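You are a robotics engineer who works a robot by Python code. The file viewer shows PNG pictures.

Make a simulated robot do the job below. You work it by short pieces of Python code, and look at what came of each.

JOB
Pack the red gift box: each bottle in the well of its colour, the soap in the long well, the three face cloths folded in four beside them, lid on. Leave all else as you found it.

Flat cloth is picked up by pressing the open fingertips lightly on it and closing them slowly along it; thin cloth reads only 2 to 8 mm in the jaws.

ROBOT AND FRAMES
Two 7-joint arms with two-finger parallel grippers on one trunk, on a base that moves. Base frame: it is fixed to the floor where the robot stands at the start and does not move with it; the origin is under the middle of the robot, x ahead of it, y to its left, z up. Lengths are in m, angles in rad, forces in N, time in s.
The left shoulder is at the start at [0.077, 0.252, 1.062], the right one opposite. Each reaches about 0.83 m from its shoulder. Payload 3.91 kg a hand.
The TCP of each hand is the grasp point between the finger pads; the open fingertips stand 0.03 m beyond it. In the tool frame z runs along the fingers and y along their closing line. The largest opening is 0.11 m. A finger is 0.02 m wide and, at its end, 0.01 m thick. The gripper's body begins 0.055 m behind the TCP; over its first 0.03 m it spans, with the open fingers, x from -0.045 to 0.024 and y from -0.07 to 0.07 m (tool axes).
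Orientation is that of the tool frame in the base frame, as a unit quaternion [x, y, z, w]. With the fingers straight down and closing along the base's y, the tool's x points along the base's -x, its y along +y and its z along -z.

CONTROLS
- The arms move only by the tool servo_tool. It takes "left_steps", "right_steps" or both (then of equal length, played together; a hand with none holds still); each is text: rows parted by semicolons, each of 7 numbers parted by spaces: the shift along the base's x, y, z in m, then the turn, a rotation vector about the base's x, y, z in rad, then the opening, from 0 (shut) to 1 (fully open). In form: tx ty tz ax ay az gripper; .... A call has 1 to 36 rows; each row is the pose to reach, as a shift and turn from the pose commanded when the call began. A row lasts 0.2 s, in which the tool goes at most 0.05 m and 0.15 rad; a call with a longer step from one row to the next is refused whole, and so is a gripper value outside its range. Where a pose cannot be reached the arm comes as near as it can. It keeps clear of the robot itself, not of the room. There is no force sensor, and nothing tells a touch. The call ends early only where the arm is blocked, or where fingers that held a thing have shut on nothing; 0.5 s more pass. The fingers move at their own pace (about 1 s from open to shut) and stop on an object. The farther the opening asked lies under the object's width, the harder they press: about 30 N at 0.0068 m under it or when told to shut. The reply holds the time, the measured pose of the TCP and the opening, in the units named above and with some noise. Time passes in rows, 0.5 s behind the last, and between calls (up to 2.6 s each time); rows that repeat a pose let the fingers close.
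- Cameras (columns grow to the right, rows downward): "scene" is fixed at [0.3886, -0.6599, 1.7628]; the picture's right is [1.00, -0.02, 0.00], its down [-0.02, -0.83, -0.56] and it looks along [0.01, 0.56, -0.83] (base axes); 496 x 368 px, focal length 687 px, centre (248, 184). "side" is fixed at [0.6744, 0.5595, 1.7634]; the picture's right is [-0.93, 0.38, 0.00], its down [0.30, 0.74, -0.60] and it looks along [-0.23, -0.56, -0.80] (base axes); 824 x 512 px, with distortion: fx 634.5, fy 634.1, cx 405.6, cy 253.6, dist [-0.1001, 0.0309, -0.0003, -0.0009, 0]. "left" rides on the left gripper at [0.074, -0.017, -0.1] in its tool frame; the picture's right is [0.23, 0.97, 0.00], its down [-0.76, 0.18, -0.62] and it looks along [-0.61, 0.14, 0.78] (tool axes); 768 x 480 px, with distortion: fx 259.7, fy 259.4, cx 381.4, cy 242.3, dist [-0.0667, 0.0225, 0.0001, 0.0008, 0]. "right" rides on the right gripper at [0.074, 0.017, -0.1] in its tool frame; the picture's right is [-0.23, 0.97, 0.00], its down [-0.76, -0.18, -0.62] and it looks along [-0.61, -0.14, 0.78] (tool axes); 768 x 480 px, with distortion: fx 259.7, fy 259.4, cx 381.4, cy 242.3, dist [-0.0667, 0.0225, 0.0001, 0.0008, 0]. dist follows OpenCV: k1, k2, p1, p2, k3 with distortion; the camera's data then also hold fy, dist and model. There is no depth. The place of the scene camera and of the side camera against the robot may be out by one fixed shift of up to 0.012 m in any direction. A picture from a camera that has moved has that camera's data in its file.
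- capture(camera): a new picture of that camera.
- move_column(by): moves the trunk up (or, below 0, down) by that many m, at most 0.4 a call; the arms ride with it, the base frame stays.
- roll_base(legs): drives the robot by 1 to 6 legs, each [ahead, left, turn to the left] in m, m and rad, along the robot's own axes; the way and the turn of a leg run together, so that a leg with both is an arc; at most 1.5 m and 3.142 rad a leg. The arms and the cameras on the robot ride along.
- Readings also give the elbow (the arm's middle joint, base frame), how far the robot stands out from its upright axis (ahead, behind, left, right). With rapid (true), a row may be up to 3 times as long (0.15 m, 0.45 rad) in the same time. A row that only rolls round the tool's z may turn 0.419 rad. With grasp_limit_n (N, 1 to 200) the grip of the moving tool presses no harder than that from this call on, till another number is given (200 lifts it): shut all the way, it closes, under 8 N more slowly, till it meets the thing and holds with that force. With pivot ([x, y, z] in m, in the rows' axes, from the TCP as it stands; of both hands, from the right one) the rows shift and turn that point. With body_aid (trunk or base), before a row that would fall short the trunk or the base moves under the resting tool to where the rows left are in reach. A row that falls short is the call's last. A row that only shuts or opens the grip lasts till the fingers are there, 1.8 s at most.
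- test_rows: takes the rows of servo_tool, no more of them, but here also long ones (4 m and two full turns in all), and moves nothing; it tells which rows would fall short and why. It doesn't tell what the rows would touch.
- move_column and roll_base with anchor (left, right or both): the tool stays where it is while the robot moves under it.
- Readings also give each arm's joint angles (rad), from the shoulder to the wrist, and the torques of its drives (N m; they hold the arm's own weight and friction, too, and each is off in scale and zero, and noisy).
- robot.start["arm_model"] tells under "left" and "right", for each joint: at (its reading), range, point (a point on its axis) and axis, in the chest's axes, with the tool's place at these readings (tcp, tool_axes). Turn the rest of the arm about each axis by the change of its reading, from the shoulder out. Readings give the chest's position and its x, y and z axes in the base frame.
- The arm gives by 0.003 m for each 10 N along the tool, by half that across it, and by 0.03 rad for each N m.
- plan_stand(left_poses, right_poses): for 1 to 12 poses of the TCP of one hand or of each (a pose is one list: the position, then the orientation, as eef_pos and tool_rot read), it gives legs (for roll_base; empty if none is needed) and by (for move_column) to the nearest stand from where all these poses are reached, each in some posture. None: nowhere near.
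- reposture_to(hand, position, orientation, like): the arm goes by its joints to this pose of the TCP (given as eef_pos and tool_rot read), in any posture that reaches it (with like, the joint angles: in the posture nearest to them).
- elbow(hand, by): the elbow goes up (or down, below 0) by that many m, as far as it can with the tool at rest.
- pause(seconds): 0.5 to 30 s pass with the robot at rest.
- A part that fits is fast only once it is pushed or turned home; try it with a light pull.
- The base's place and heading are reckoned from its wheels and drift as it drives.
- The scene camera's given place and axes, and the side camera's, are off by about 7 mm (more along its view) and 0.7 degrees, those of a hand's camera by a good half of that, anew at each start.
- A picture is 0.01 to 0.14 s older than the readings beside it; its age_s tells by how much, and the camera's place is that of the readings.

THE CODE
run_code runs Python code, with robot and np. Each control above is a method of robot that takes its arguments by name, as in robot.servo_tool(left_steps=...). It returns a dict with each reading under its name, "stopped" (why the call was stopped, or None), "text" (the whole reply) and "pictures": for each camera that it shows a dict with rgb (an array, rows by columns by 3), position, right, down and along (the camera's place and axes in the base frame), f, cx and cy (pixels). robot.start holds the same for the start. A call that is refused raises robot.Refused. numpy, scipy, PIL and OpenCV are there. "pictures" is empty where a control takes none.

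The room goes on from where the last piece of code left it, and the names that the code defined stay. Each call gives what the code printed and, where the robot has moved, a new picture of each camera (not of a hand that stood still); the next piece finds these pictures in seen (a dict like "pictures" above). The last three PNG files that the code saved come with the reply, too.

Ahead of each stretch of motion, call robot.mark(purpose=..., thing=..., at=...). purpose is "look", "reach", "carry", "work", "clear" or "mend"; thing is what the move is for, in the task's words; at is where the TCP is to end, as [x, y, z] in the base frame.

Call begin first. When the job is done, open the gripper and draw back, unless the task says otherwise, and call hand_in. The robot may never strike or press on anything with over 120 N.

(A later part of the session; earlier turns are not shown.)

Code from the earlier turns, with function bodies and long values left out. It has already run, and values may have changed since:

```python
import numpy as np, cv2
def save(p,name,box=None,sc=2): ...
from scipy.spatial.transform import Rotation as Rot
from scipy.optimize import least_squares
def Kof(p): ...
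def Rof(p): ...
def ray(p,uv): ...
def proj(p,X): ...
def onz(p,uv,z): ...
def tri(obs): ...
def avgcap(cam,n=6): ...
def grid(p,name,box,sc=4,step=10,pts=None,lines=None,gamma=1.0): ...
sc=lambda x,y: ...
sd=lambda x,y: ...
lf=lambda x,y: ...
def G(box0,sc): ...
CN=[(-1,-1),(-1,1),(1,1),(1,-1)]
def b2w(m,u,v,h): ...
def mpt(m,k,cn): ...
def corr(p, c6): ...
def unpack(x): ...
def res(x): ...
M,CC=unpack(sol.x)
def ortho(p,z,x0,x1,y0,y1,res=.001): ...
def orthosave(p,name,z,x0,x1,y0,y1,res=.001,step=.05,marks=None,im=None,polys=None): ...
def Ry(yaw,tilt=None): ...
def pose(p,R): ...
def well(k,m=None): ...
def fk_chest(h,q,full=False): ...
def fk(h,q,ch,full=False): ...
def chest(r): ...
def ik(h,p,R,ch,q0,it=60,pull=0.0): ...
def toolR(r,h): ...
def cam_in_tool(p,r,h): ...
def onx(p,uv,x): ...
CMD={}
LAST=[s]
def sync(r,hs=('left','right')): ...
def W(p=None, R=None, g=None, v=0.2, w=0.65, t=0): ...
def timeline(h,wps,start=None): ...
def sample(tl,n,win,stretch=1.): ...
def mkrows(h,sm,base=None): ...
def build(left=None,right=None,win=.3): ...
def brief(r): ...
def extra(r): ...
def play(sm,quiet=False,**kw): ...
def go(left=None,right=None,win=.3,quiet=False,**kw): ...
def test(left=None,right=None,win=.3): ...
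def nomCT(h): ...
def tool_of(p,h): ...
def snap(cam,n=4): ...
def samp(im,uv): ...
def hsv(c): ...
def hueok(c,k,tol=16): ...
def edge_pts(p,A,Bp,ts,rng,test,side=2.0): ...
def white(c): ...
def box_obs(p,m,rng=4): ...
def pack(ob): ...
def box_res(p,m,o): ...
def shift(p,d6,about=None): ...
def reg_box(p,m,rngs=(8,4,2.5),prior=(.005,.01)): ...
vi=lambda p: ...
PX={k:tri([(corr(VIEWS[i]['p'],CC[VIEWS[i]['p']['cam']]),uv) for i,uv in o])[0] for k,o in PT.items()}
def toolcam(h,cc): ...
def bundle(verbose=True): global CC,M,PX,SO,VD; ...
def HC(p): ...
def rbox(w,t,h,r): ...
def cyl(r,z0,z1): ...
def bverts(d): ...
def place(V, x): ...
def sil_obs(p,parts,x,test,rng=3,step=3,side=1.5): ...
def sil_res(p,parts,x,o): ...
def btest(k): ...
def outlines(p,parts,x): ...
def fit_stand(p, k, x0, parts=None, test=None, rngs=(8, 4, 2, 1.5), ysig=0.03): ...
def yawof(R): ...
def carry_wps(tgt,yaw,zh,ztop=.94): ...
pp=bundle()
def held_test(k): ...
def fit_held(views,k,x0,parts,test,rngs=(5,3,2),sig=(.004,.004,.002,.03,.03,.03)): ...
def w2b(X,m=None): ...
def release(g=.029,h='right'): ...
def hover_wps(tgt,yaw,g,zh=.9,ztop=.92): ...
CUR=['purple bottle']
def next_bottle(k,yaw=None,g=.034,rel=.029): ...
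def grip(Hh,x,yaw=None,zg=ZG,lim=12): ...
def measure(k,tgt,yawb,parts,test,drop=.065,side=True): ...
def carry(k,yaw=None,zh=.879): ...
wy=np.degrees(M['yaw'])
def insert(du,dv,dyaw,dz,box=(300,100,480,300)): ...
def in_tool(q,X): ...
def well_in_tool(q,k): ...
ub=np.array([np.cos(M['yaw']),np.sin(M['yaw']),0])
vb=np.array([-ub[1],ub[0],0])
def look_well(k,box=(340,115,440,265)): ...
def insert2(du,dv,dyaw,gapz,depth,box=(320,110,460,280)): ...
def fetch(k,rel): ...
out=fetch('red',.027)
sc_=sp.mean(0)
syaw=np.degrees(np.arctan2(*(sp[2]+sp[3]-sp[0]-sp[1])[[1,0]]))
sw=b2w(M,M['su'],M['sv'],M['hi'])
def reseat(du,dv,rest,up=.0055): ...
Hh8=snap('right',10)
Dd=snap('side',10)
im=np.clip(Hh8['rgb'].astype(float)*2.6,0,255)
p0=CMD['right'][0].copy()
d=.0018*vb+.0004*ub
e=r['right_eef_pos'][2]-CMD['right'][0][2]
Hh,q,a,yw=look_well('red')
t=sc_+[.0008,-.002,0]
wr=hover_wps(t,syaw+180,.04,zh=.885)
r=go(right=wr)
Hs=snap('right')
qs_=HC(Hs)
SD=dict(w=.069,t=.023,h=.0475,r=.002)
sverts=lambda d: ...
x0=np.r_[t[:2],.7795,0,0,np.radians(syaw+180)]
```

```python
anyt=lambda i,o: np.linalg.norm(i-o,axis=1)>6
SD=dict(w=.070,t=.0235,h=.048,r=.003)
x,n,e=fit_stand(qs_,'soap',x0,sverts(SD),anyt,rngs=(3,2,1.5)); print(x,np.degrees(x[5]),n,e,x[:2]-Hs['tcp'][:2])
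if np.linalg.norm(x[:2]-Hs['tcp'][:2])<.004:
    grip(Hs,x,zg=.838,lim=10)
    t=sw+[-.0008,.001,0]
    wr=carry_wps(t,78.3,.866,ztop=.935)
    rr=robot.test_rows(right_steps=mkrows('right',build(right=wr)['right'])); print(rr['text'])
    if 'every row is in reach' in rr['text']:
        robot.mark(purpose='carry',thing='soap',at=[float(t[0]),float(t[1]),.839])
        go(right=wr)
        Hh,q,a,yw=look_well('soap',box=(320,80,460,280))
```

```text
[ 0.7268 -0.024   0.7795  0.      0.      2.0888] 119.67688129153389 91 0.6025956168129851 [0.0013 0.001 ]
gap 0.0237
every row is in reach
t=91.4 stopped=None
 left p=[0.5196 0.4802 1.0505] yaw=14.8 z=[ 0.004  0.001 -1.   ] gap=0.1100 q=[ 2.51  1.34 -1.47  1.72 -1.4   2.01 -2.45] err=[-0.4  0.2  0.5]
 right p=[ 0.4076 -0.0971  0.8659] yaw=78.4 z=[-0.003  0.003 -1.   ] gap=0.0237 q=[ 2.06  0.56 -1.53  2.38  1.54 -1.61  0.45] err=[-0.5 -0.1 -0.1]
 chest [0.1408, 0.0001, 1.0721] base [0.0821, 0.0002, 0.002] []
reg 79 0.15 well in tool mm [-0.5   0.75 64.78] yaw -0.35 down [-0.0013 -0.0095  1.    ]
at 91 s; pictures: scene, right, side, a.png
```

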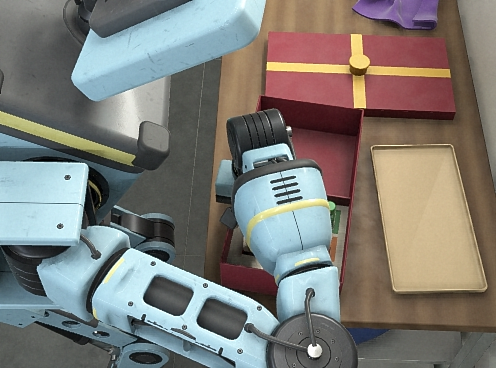

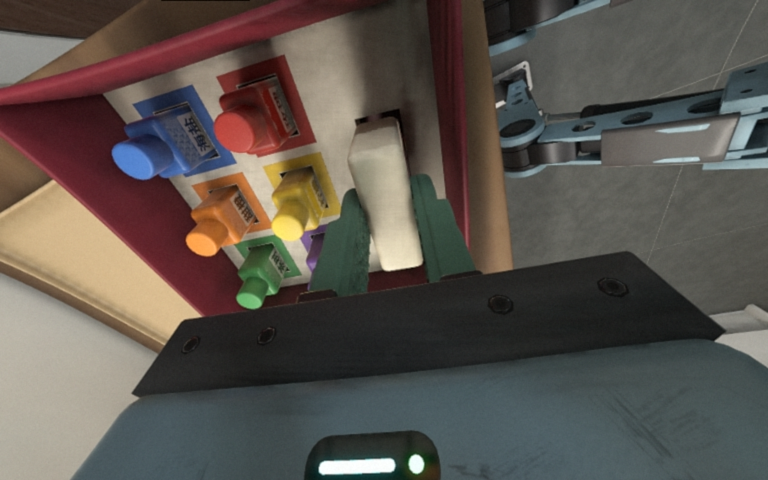

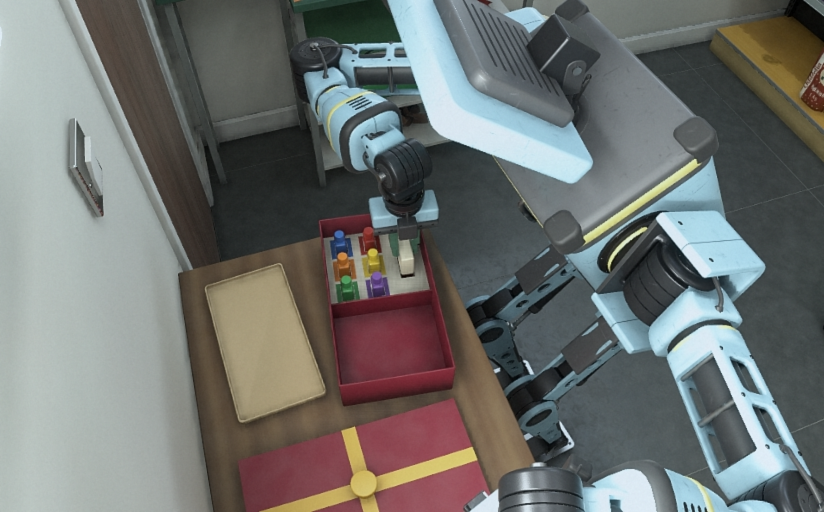

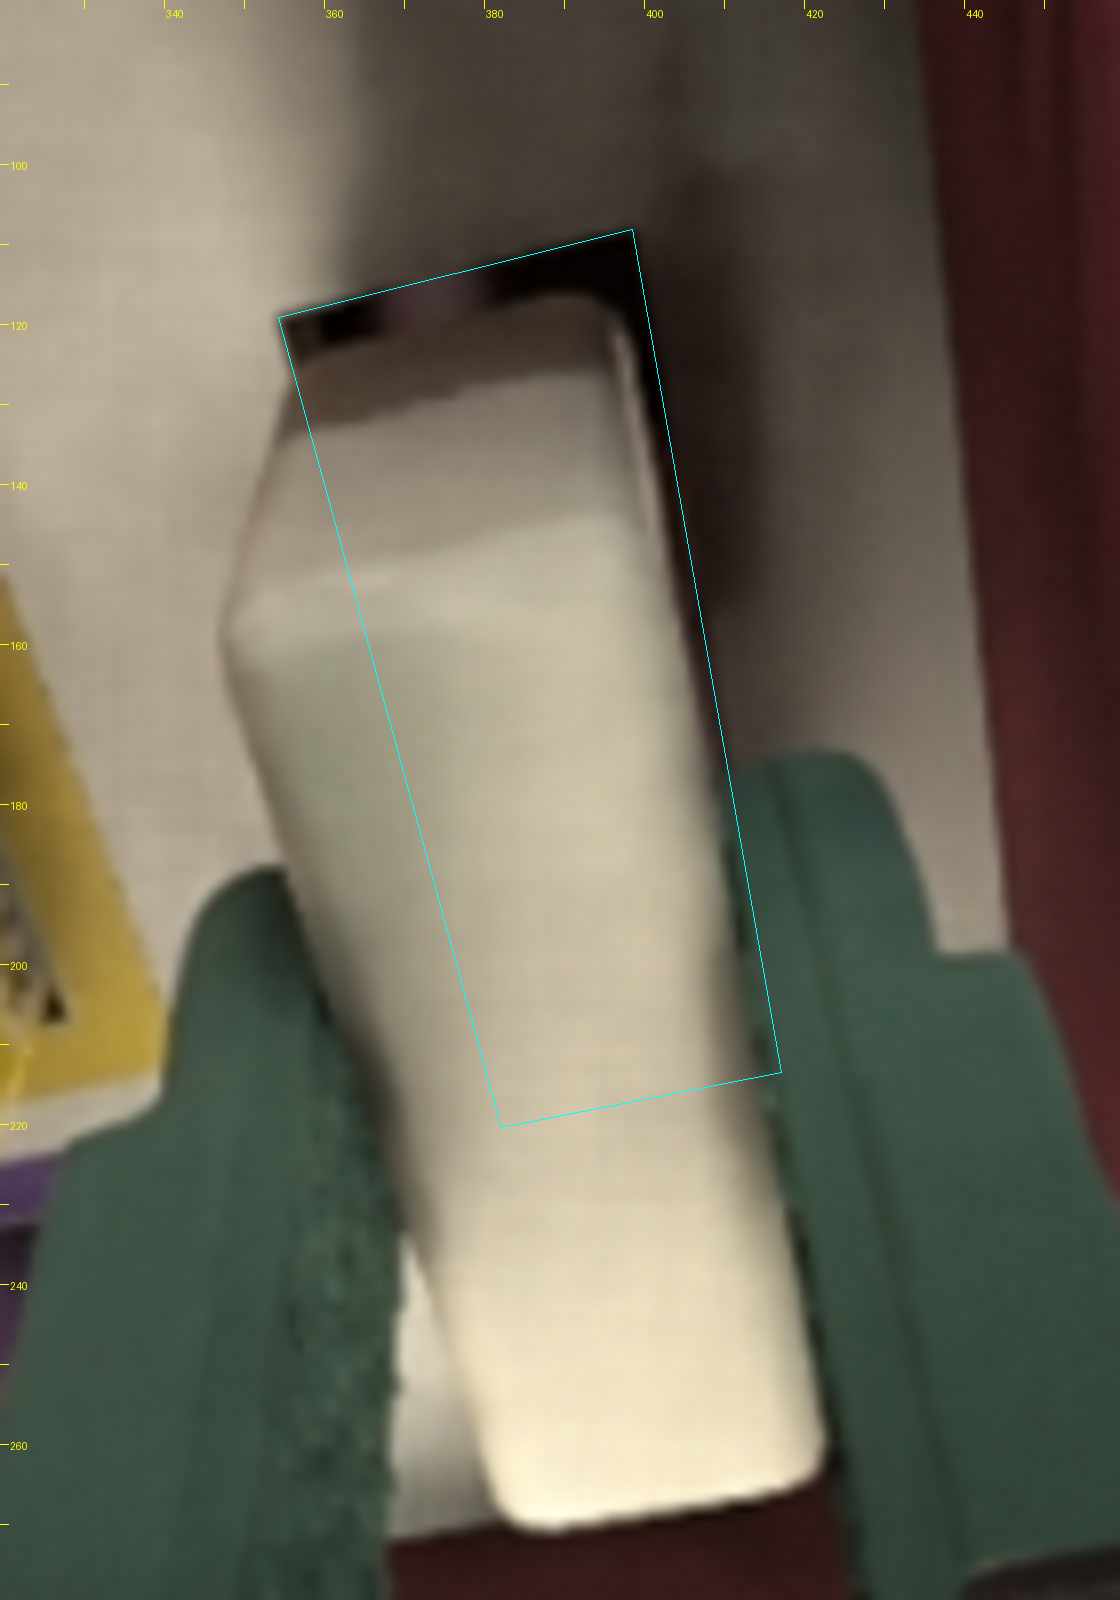

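```python
Dd=snap('side',8); vs=[q,pp[1]|{'rgb':Dd['rgb']}]
SD=dict(w=.0697,t=.0235,h=.048,r=.004)
x0=np.r_[sw[:2],sw[2]+.006,0,0,np.radians(wy+90)]
def soapt(i,o): H=hsv(i); return (np.linalg.norm(i-o,axis=1)>12)&(H[:,0]>15)&(H[:,0]<70)&(hsv(i)[:,2]>hsv(o)[:,2])
x=x0.copy()
for rng in(3,2,1.5,1.5):
    O=[sil_obs(p,sverts(SD),x,soapt,rng,step=2) for p in vs]
    def rs(y):
        V=sverts(dict(w=y[6],t=y[7],h=y[8],r=y[9])); return np.concatenate([sil_res(p,V,y[:6],o)/.4 for p,o in zip(vs,O)]+[(y[:6]-x0)/[.003,.003,.0007,.01,.01,.02],(y[6:]-[.0697,.0235,.048,.004])/[.0005,.0003,.001,.001]])
    so=least_squares(rs,np.r_[x,list(SD.values())],loss='cauchy',f_scale=2,x_scale=.01); x=so.x[:6]; SD=dict(zip(SD,so.x[6:]))
print(SD,((w2b(x)-w2b(sw))*1000).round(2),np.degrees(x[5])-wy-90,Rot.from_rotvec(x[3:]).apply([0,0,1]),in_tool(q,x[:3]))
wl_=np.array([mpt(M,'soap',c) for c in CN+CN[:1]])
grid(q,'a.png',(335,100,435,280),7,lines=outlines(q,sverts(SD),x)+[proj(q,wl_)],pts=O[0][:,4:6])
grid(Dd,'b.png',(385,230,425,285),18,lines=outlines(pp[1],sverts(SD),x)+[proj(pp[1],wl_)],pts=O[1][:,4:6])
```

```text
{'w': np.float64(0.0706879356454325), 't': np.float64(0.02237245221705637), 'h': np.float64(0.04968638572393217), 'r': np.float64(0.00334631736788879)} [0.25 0.51 6.26] -0.5064530349463041 [ 0.0044 -0.0174  0.9998] [-0.001   0.0005  0.0585]
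at 91 s; pictures: a.png, b.png
```

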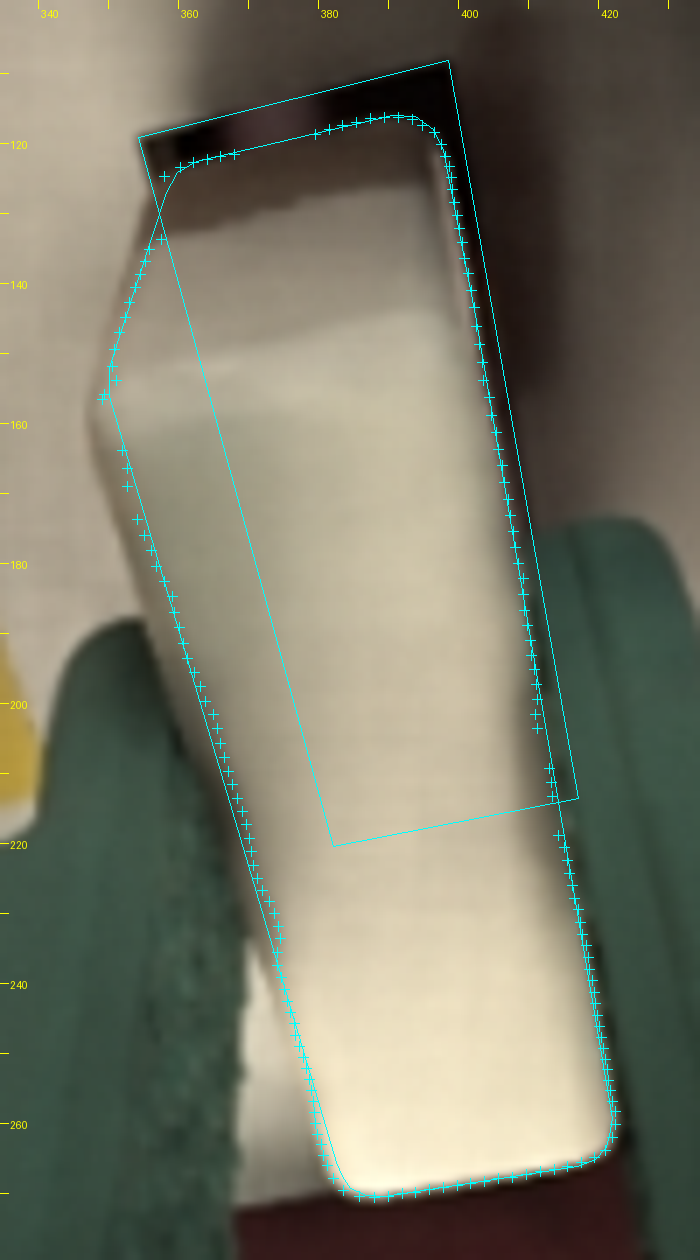

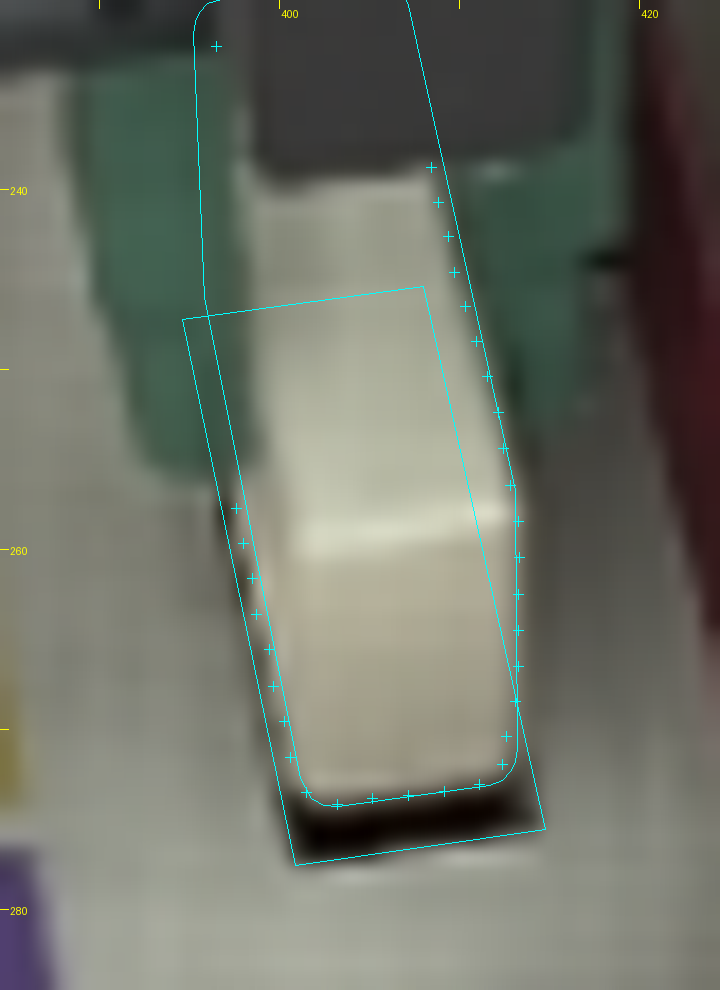

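```python
Hh=insert2(-.0007,-.0006,-.1,.0063,.021,box=(320,100,460,280))
```

```text
short by 0.2
t=93.3 stopped=None
 left p=[0.5196 0.4802 1.0504] yaw=14.8 z=[ 0.004  0.001 -1.   ] gap=0.1100 q=[ 2.51  1.34 -1.47  1.72 -1.4   2.01 -2.45] err=[-0.4  0.2  0.4]
 right p=[ 0.4071 -0.0979  0.8386] yaw=78.0 z=[-0.001  0.004 -1.   ] gap=0.0237 q=[ 2.02  0.56 -1.59  2.38  1.45 -1.58  0.45] err=[-0.1 -0.5 -0.1]
 chest [0.1407, 0.0002, 1.0725] base [0.0821, 0.0002, 0.002] []
at 93 s; pictures: scene, right, side, a.png
```

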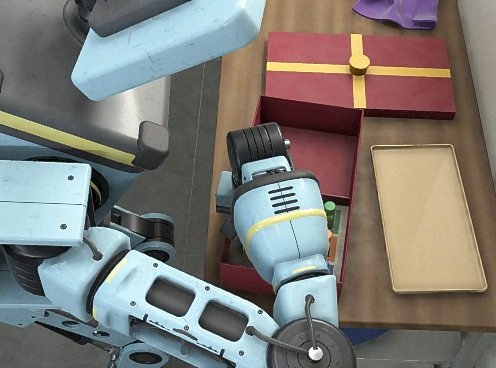

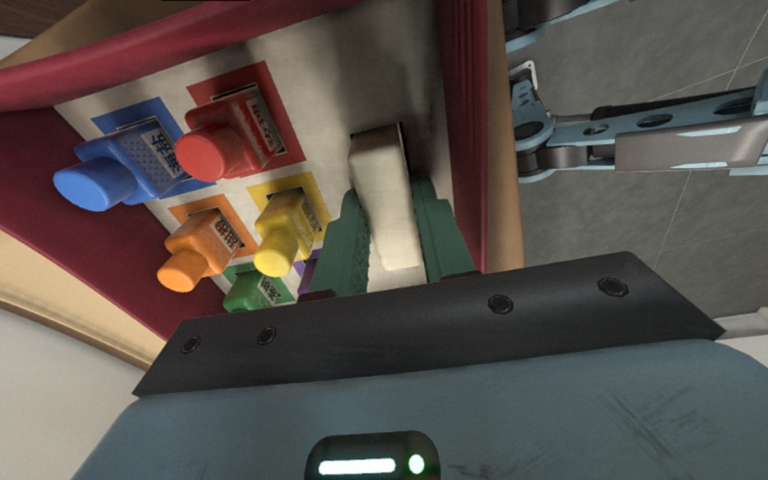

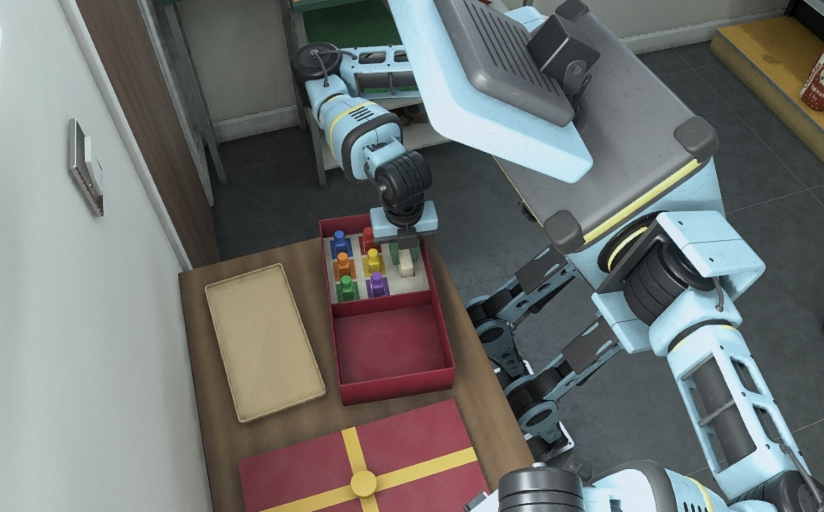

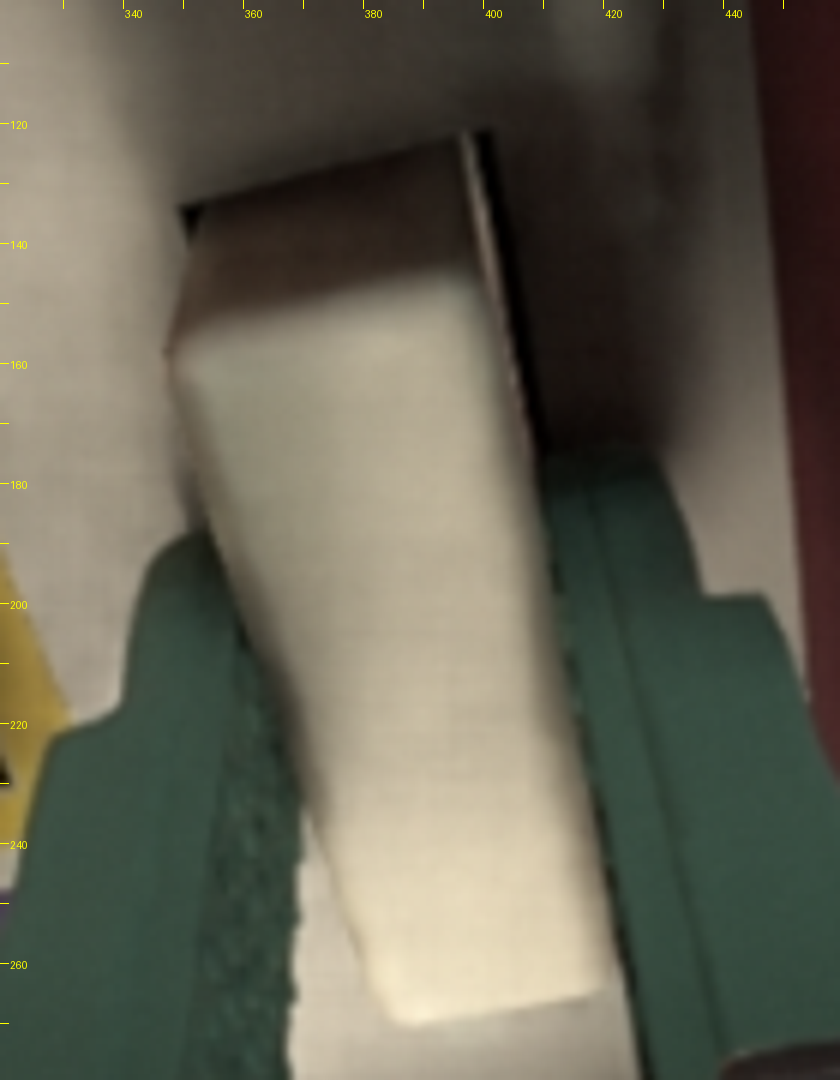

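```python
ZT=M['zt']
HL=snap('left',8); qL=HC(HL)
orthosave(qL,'a.png',ZT+.005,.3,.95,.1,1.0,res=.0006)
grid(HL,'b.png',(250,80,650,320),4,step=20)
for uv in [(632,154),(588,192),(480,0),(565,240),(600,290),(767,110)]: print(uv,onz(qL,uv,ZT),onz(qL,uv,0))
```

```text
(632, 154) [0.3929 0.8451 0.7765] [0.263  1.6808 0.    ]
(588, 192) [0.4668 0.8425 0.7765] [0.4916 1.6729 0.    ]
(480, 0) [0.3718 0.5266 0.7765] [0.1978 0.6957 0.    ]
(565, 240) [0.5538 0.8952 0.7765] [0.7605 1.8356 0.    ]
(600, 290) [0.6132 1.0986 0.7765] [0.9442 2.4648 0.    ]
(767, 110) [0.2796 0.9414 0.7765] [-0.0873  1.9788  0.    ]
at 93 s; pictures: a.png, b.png
```

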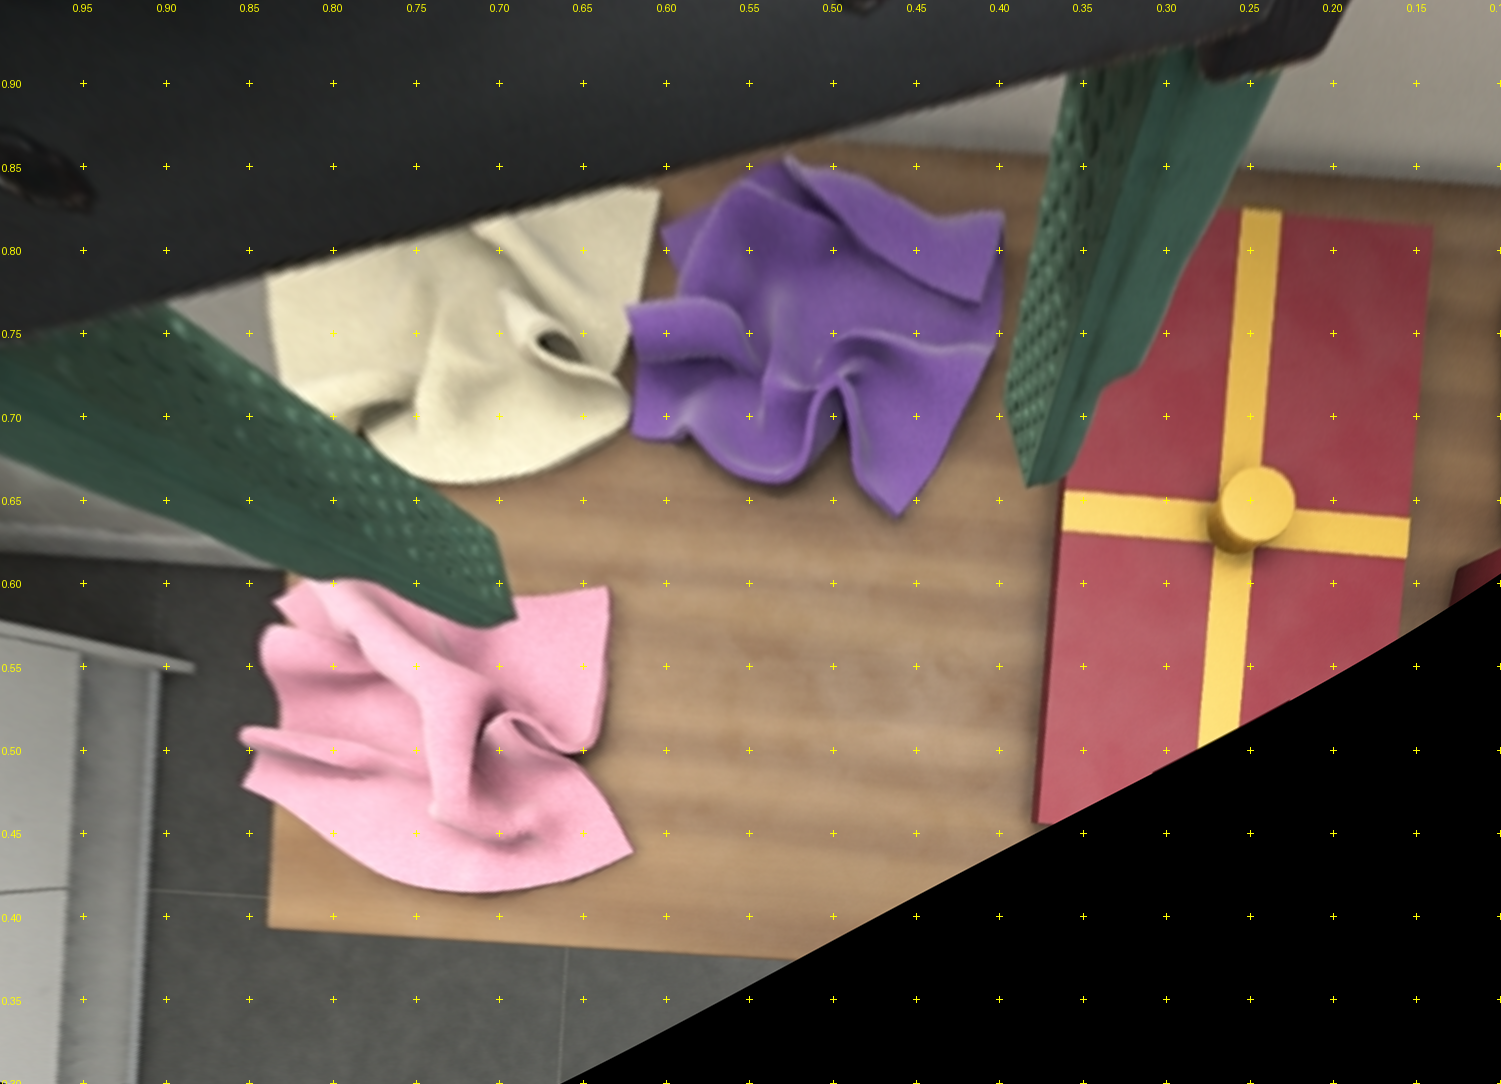

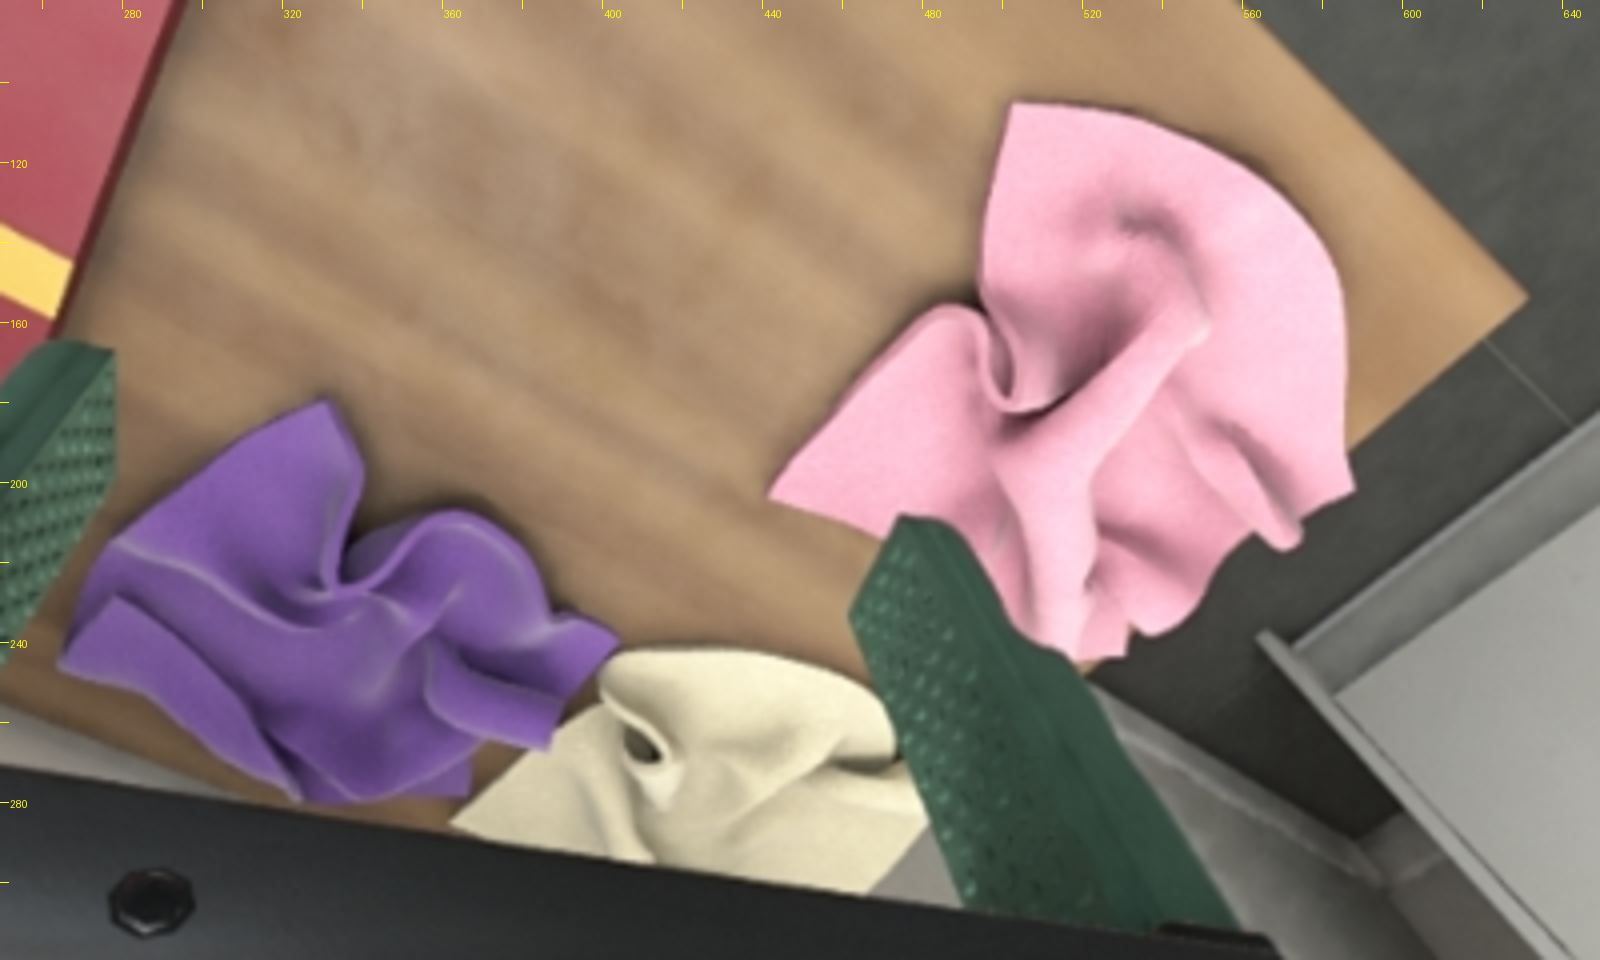

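```python
release(.030)
p0=CMD['right'][0].copy()
robot.mark(purpose='reach',thing='pink face cloth',at=[.45,.52,1.0])
r=go(right=[W(p0+[0,0,.06],v=.15),W([.425,-.085,.96],Ry(45),.08),W([.43,-.08,1.0],Ry(15),.11)],grasp_limit_n=200)
HB=snap('right'); SB=snap('scene',8); DB=snap('side',8)
save(DB,'a.png',(300,190,470,420),5)
r=robot.roll_base(legs=[[.02,.6,0]]); LAST[0]=r; sync(r); print(r['text'])
```

```text
t=96.8 stopped=None
 left p=[0.5196 0.4802 1.0504] yaw=14.8 z=[ 0.004  0.001 -1.   ] gap=0.1100 q=[ 2.55  1.34 -1.51  1.72 -1.4   2.   -2.45] err=[-0.4  0.2  0.4]
 right p=[ 0.43   -0.0802  1.0009] yaw=14.8 z=[ 0.002  0.    -1.   ] gap=0.1076 q=[ 2.39  0.49 -1.38  2.19  1.94 -1.69  1.48] err=[ 0.  -0.2  0.9]
 chest [0.1408, 0.0002, 1.072] base [0.0821, 0.0002, 0.002] []
time_s: 102.8
left_eef_pos: [0.5434, 1.0842, 1.0504]
left_tool_rot: [-0.125, 0.992, 0.0, 0.002]
left_finger_gap: 0.11
left_joint angles: [2.546, 1.337, -1.511, 1.724, -1.396, 2.005, -2.452]
left_joint torques: [12.23, -3.96, 6.41, -0.7, -0.35, 0.25, -0.05]
left_elbow: [0.281, 1.1741, 1.106]
right_eef_pos: [0.4498, 0.5248, 1.0007]
right_tool_rot: [-0.126, 0.992, 0.0, 0.0]
right_finger_gap: 0.1076
right_joint angles: [2.389, 0.494, -1.379, 2.19, 1.936, -1.688, 1.477]
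right_joint torques: [11.49, 0.11, 9.56, -2.63, 0.23, 0.29, -0.09]
right_elbow: [0.4699, 0.2199, 1.144]
trunk travel left (down, up): [-0.324, 0.19]
robot x, y, heading: [0.0994, 0.6071, -0.016]
stands out: [0.49, 0.31, 0.63, 0.45]
chest position: [0.161, 0.6071, 1.072]
chest axes: [[0.8453, -0.0082, -0.5343], [0.0097, 1.0, -0.0002], [0.5343, -0.005, 0.8453]]
at 103 s; pictures: scene, right, left, side, a.png
```

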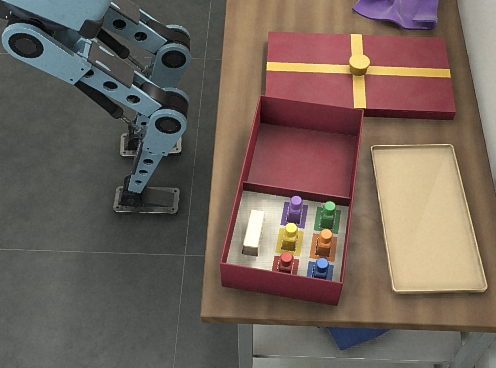

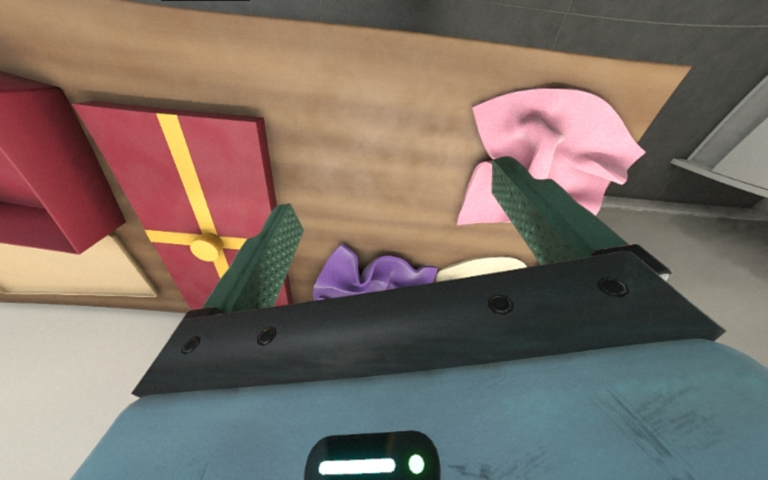

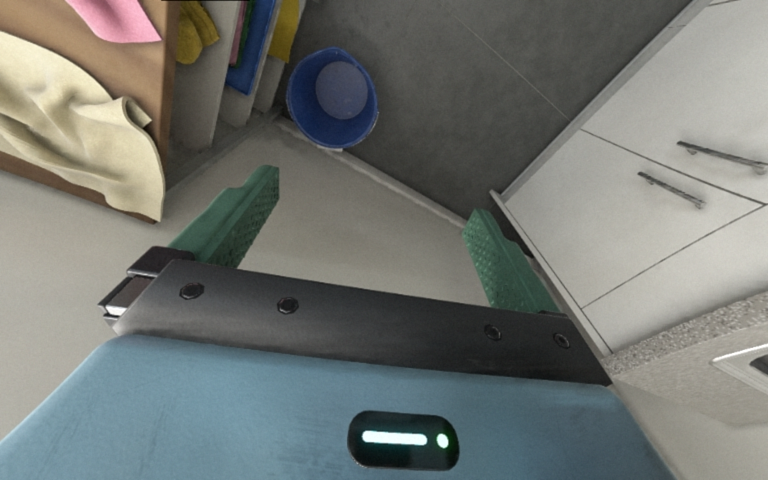

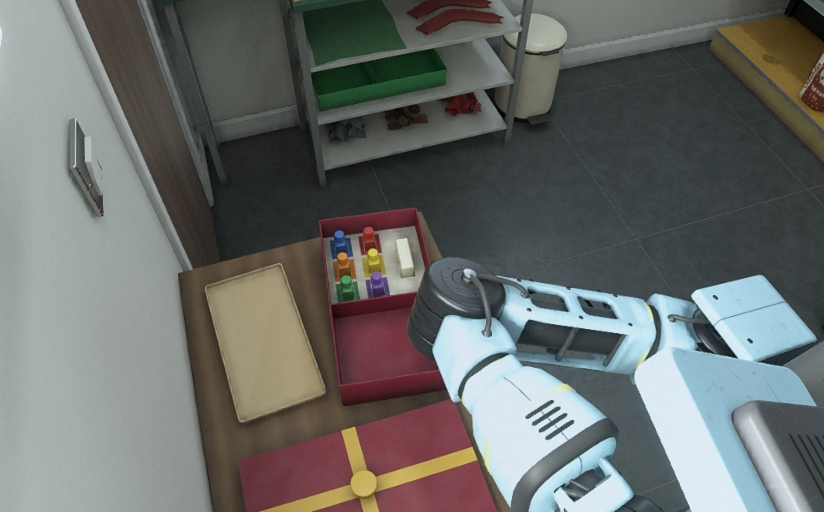

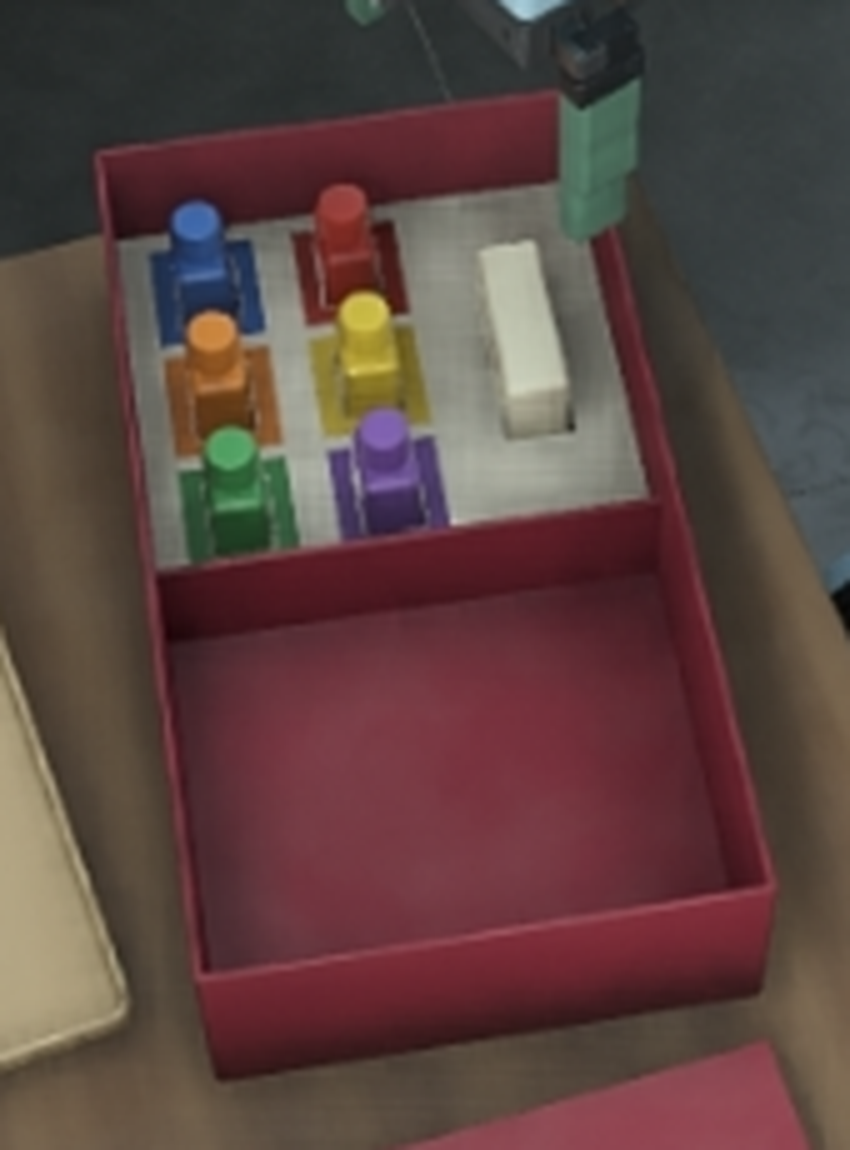

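```python
R5=snap('right',6); L5=snap('left',6); qR=HC(R5); qL5=HC(L5)
orthosave(qR,'a.png',ZT+.003,.33,.78,.1,.9,res=.0006)
orthosave(qL5,'b.png',ZT+.003,.5,.92,.55,.95,res=.0005)
grid(R5,'c.png',(430,50,700,260),5,step=10)
for nm,uv,X in[('lid nl',(263.5,118),PX['lid_near_left']),('lid nr',(74,104.5),PX['lid_near_right']),('knob',(205,250),PX['knob']),('box far left top',(79,253),mpt(M,'top',(1,1))),('table corner',(690.5,67),np.array([.3929,.8451,ZT]))]:
    print(nm,onz(qR,uv,X[2])-X)
```

```text
lid nl [-0.0058  0.0072  0.    ]
lid nr [-0.0024  0.0037  0.    ]
knob [-0.0052  0.0015  0.    ]
box far left top [-0.0068  0.0025  0.    ]
table corner [ 0.0015 -0.004   0.    ]
at 103 s; pictures: a.png, b.png, c.png
```

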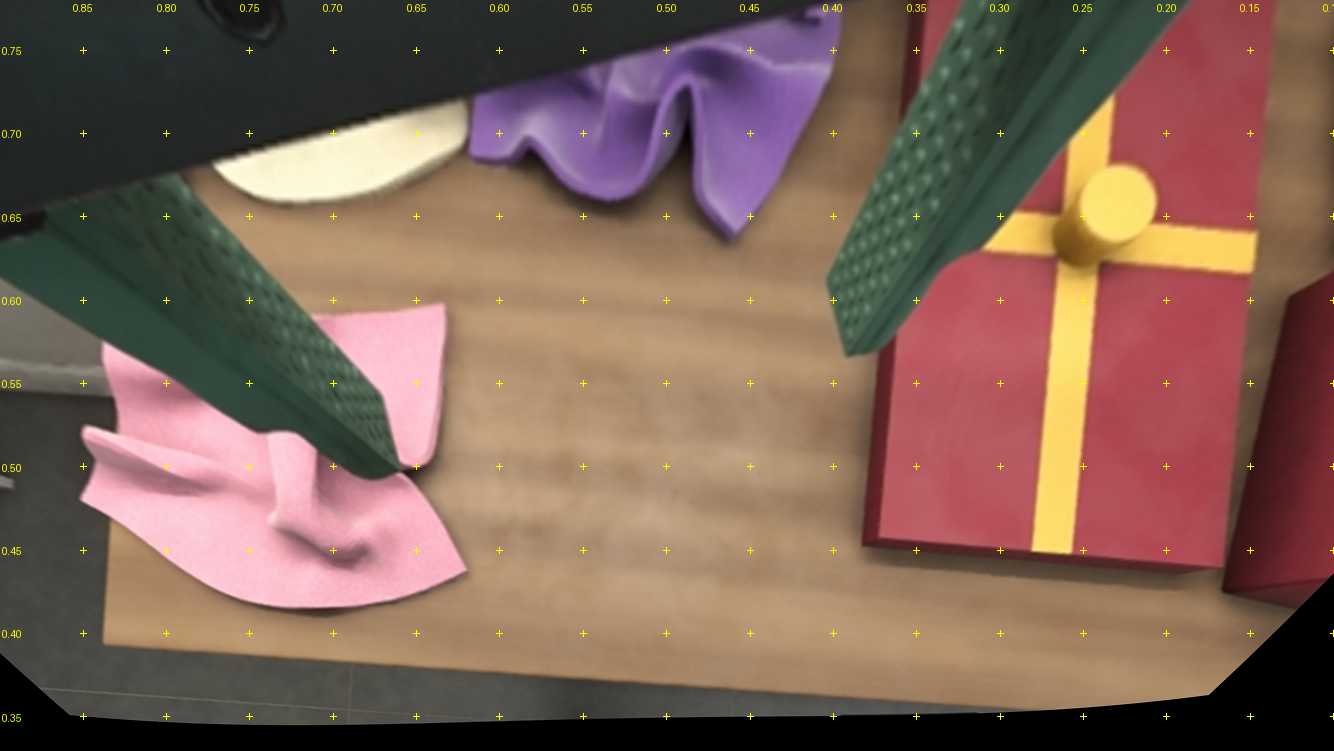

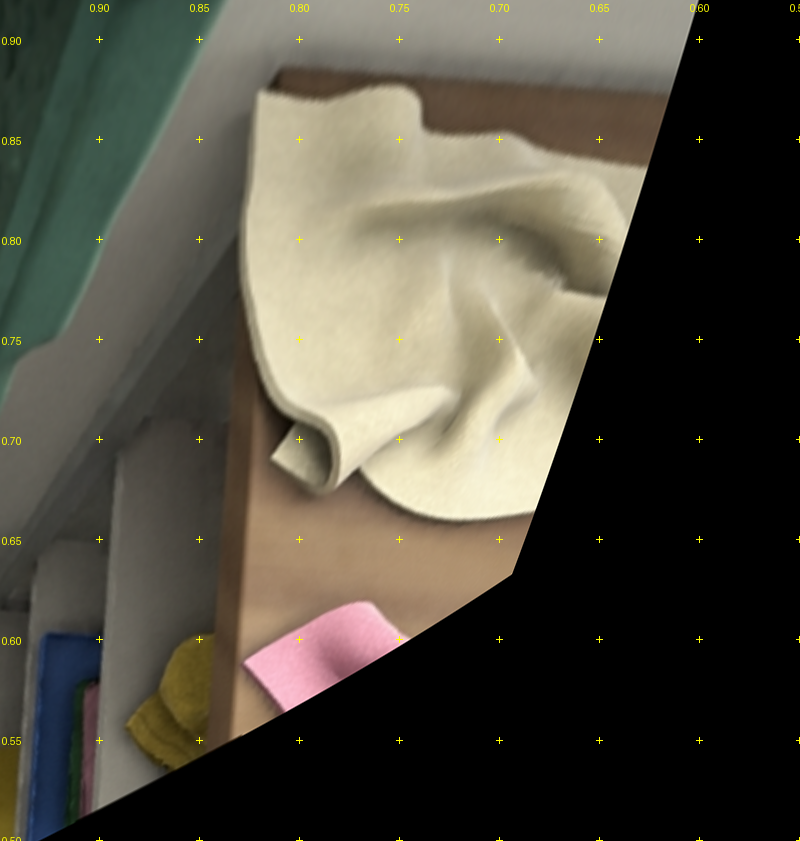

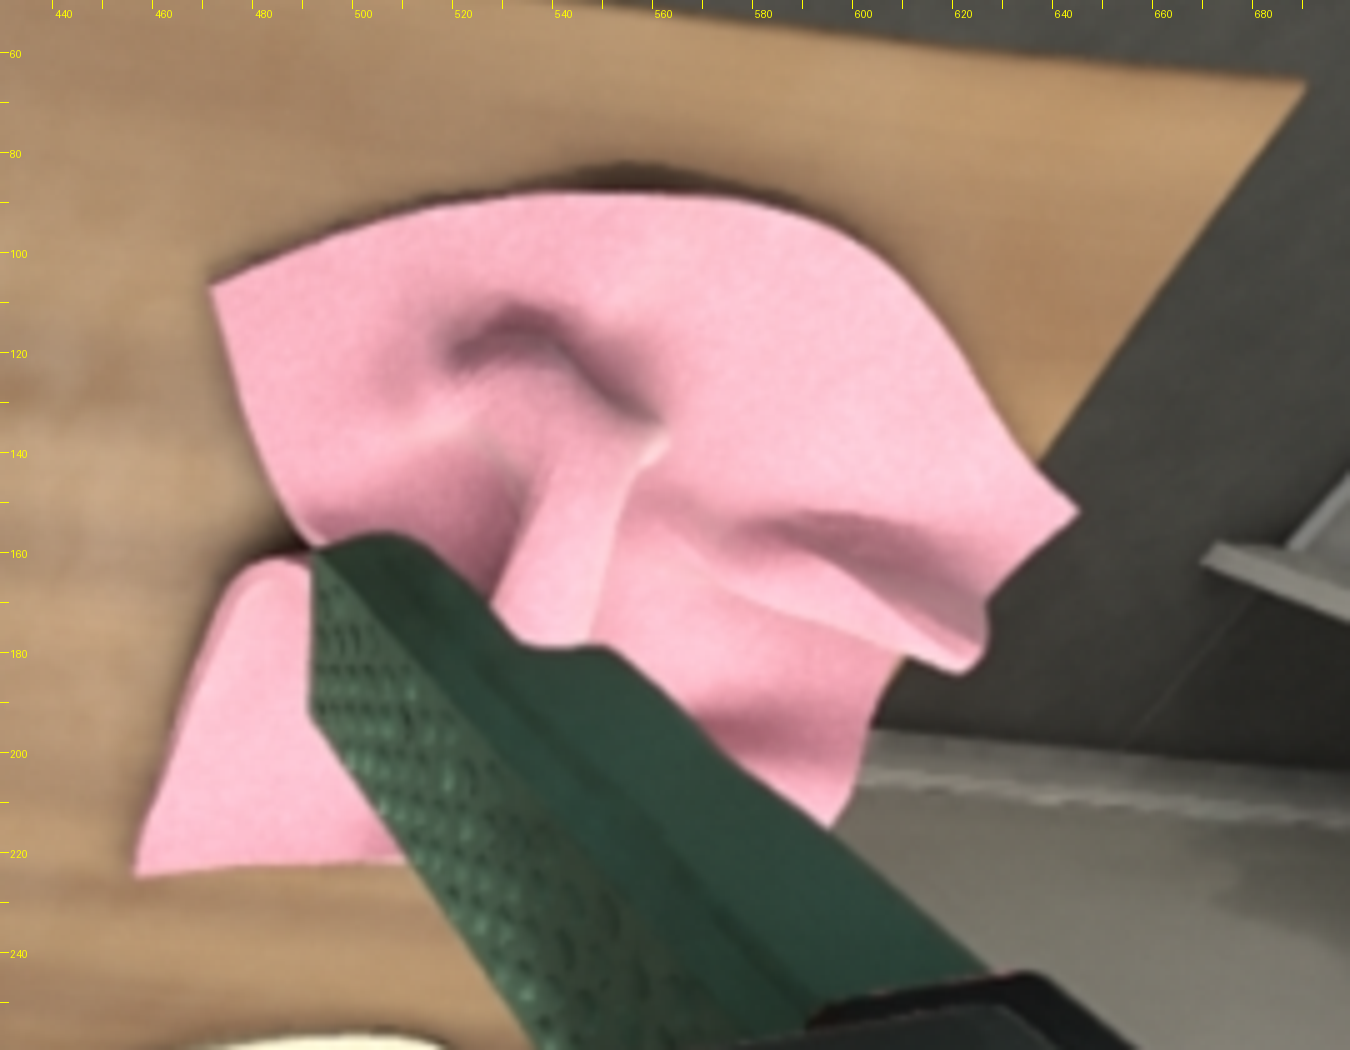

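```python
def ed(az): return np.array([np.cos(np.radians(az)),np.sin(np.radians(az))])
A_=np.array([.438,.620]); pA=A_+.019*ed(24)+.031*ed(113)
B_=np.array([.598,.633]); pB=B_+.017*ed(185)+.031*ed(95); print(pA,pB)
wr=[W([*pA,.93],Ry(23),.05,v=.08),W([*pA,.85],v=.05)]
wl=[W([.60,.92,1.0],Ry(-80),w=.72),W([.63,.76,.93],Ry(-175),.05,w=.72)]
test(wl,wr)
test(wl+[W([*pB,.85]),W([*pB,.81])],wr+[W(t=2.),W([*pA,.81])])
```

```text
[0.4432 0.6563] [0.5784 0.6624]
25 rows: left hand would fall short: row 7, 8, 9, 10, 11, 12, 13, 14, 15, 16, 17, 18, 19, 20, 21, 22, 23, 24 (row 7: joint 6, 7 at its end (1 is at the shoulder); short by 0.008 m and 0.087 rad; another posture of the arm reaches the last pose; with body_aid the robot looks for a place from which the rows are in reach)
30 rows: left hand would fall short: row 7, 8, 9, 10, 11, 12, 13, 14, 15, 16, 17, 18, 19, 20, 21, 22, 23 (row 7: joint 6, 7 at its end (1 is at the shoulder); short by 0.009 m and 0.087 rad; another posture of the arm reaches the last pose; with body_aid the robot looks for a place from which the rows are in reach)
at 103 s; pictures: scene, side
```

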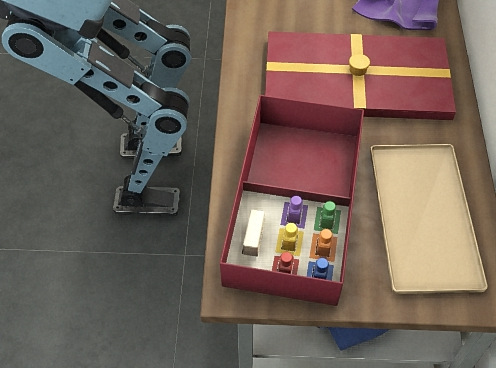

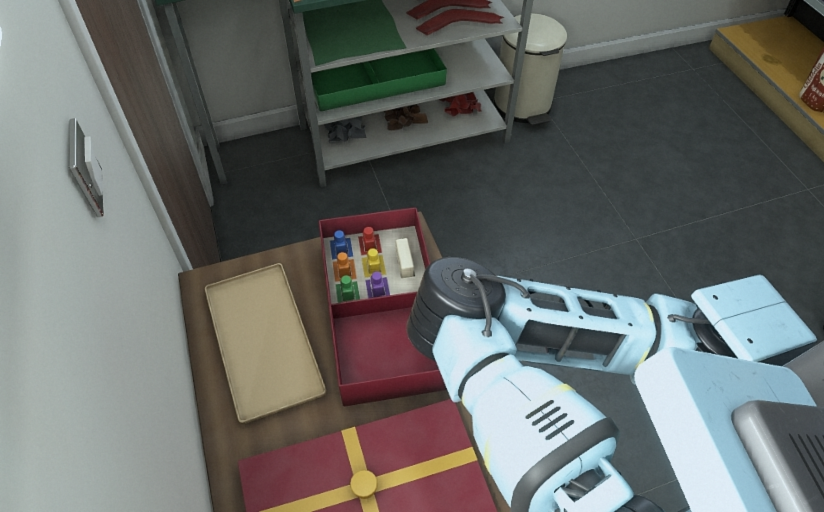

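```python
wr=[W([*pA,.92],Ry(23),.05,v=.15),W([*pA,.85],v=.1)]
wl=[W([.62,.82,.97],Ry(8),.05)]
def tst(left=None,right=None,win=.3):
    sm=build(left,right,win); n=len(next(iter(sm.values()))); k=int(np.ceil(n/36))
    sm={h:v[::-1][::k][::-1] for h,v in sm.items()}
    r=robot.test_rows(**{h+'_steps':mkrows(h,v) for h,v in sm.items()}); ok='every row is in reach' in r['text']
    if not ok: print(n,'rows:',r['text'])
    return ok
if tst(wl,wr):
    robot.mark(purpose='reach',thing='pink face cloth',at=[*map(float,pA),.808])
    r=go(wl,wr)
    R6=snap('right'); L6=snap('left')
    def fingers(p,yaw,gap):
        e1,e2=ed(yaw),ed(yaw+90); return [[np.array(p[:2])+a*.01*e1+s_*(gap/2+b*.01)*e2 for a,b in((-1,0),(1,0),(1,1),(-1,1))] for s_ in(-1,1)]
    orthosave(HC(R6),'a.png',ZT+.003,.38,.55,.57,.78,res=.0002,step=.02,polys=fingers(pA,23,.05))
    orthosave(HC(L6),'b.png',ZT+.003,.45,.9,.5,.95,res=.0004,polys=fingers(pB,5,.05))
```

```text
t=105.4 stopped=None
 left p=[0.6204 0.8201 0.9698] yaw=8.3 z=[-0.004 -0.002 -1.   ] gap=0.0510 q=[ 2.36  0.76 -1.58  1.77 -1.38  1.69 -1.97] err=[ 0.4  0.1 -0.2]
 right p=[0.4431 0.6559 0.8502] yaw=23.0 z=[-0.005  0.003 -1.   ] gap=0.0506 q=[ 2.17  0.08 -1.66  1.98  1.57 -1.47  1.48] err=[-0.1 -0.4  0.2]
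 chest [0.1611, 0.607, 1.0719] base [0.0994, 0.6072, -0.016] []
at 105 s; pictures: scene, right, left, side, a.png, b.png
```

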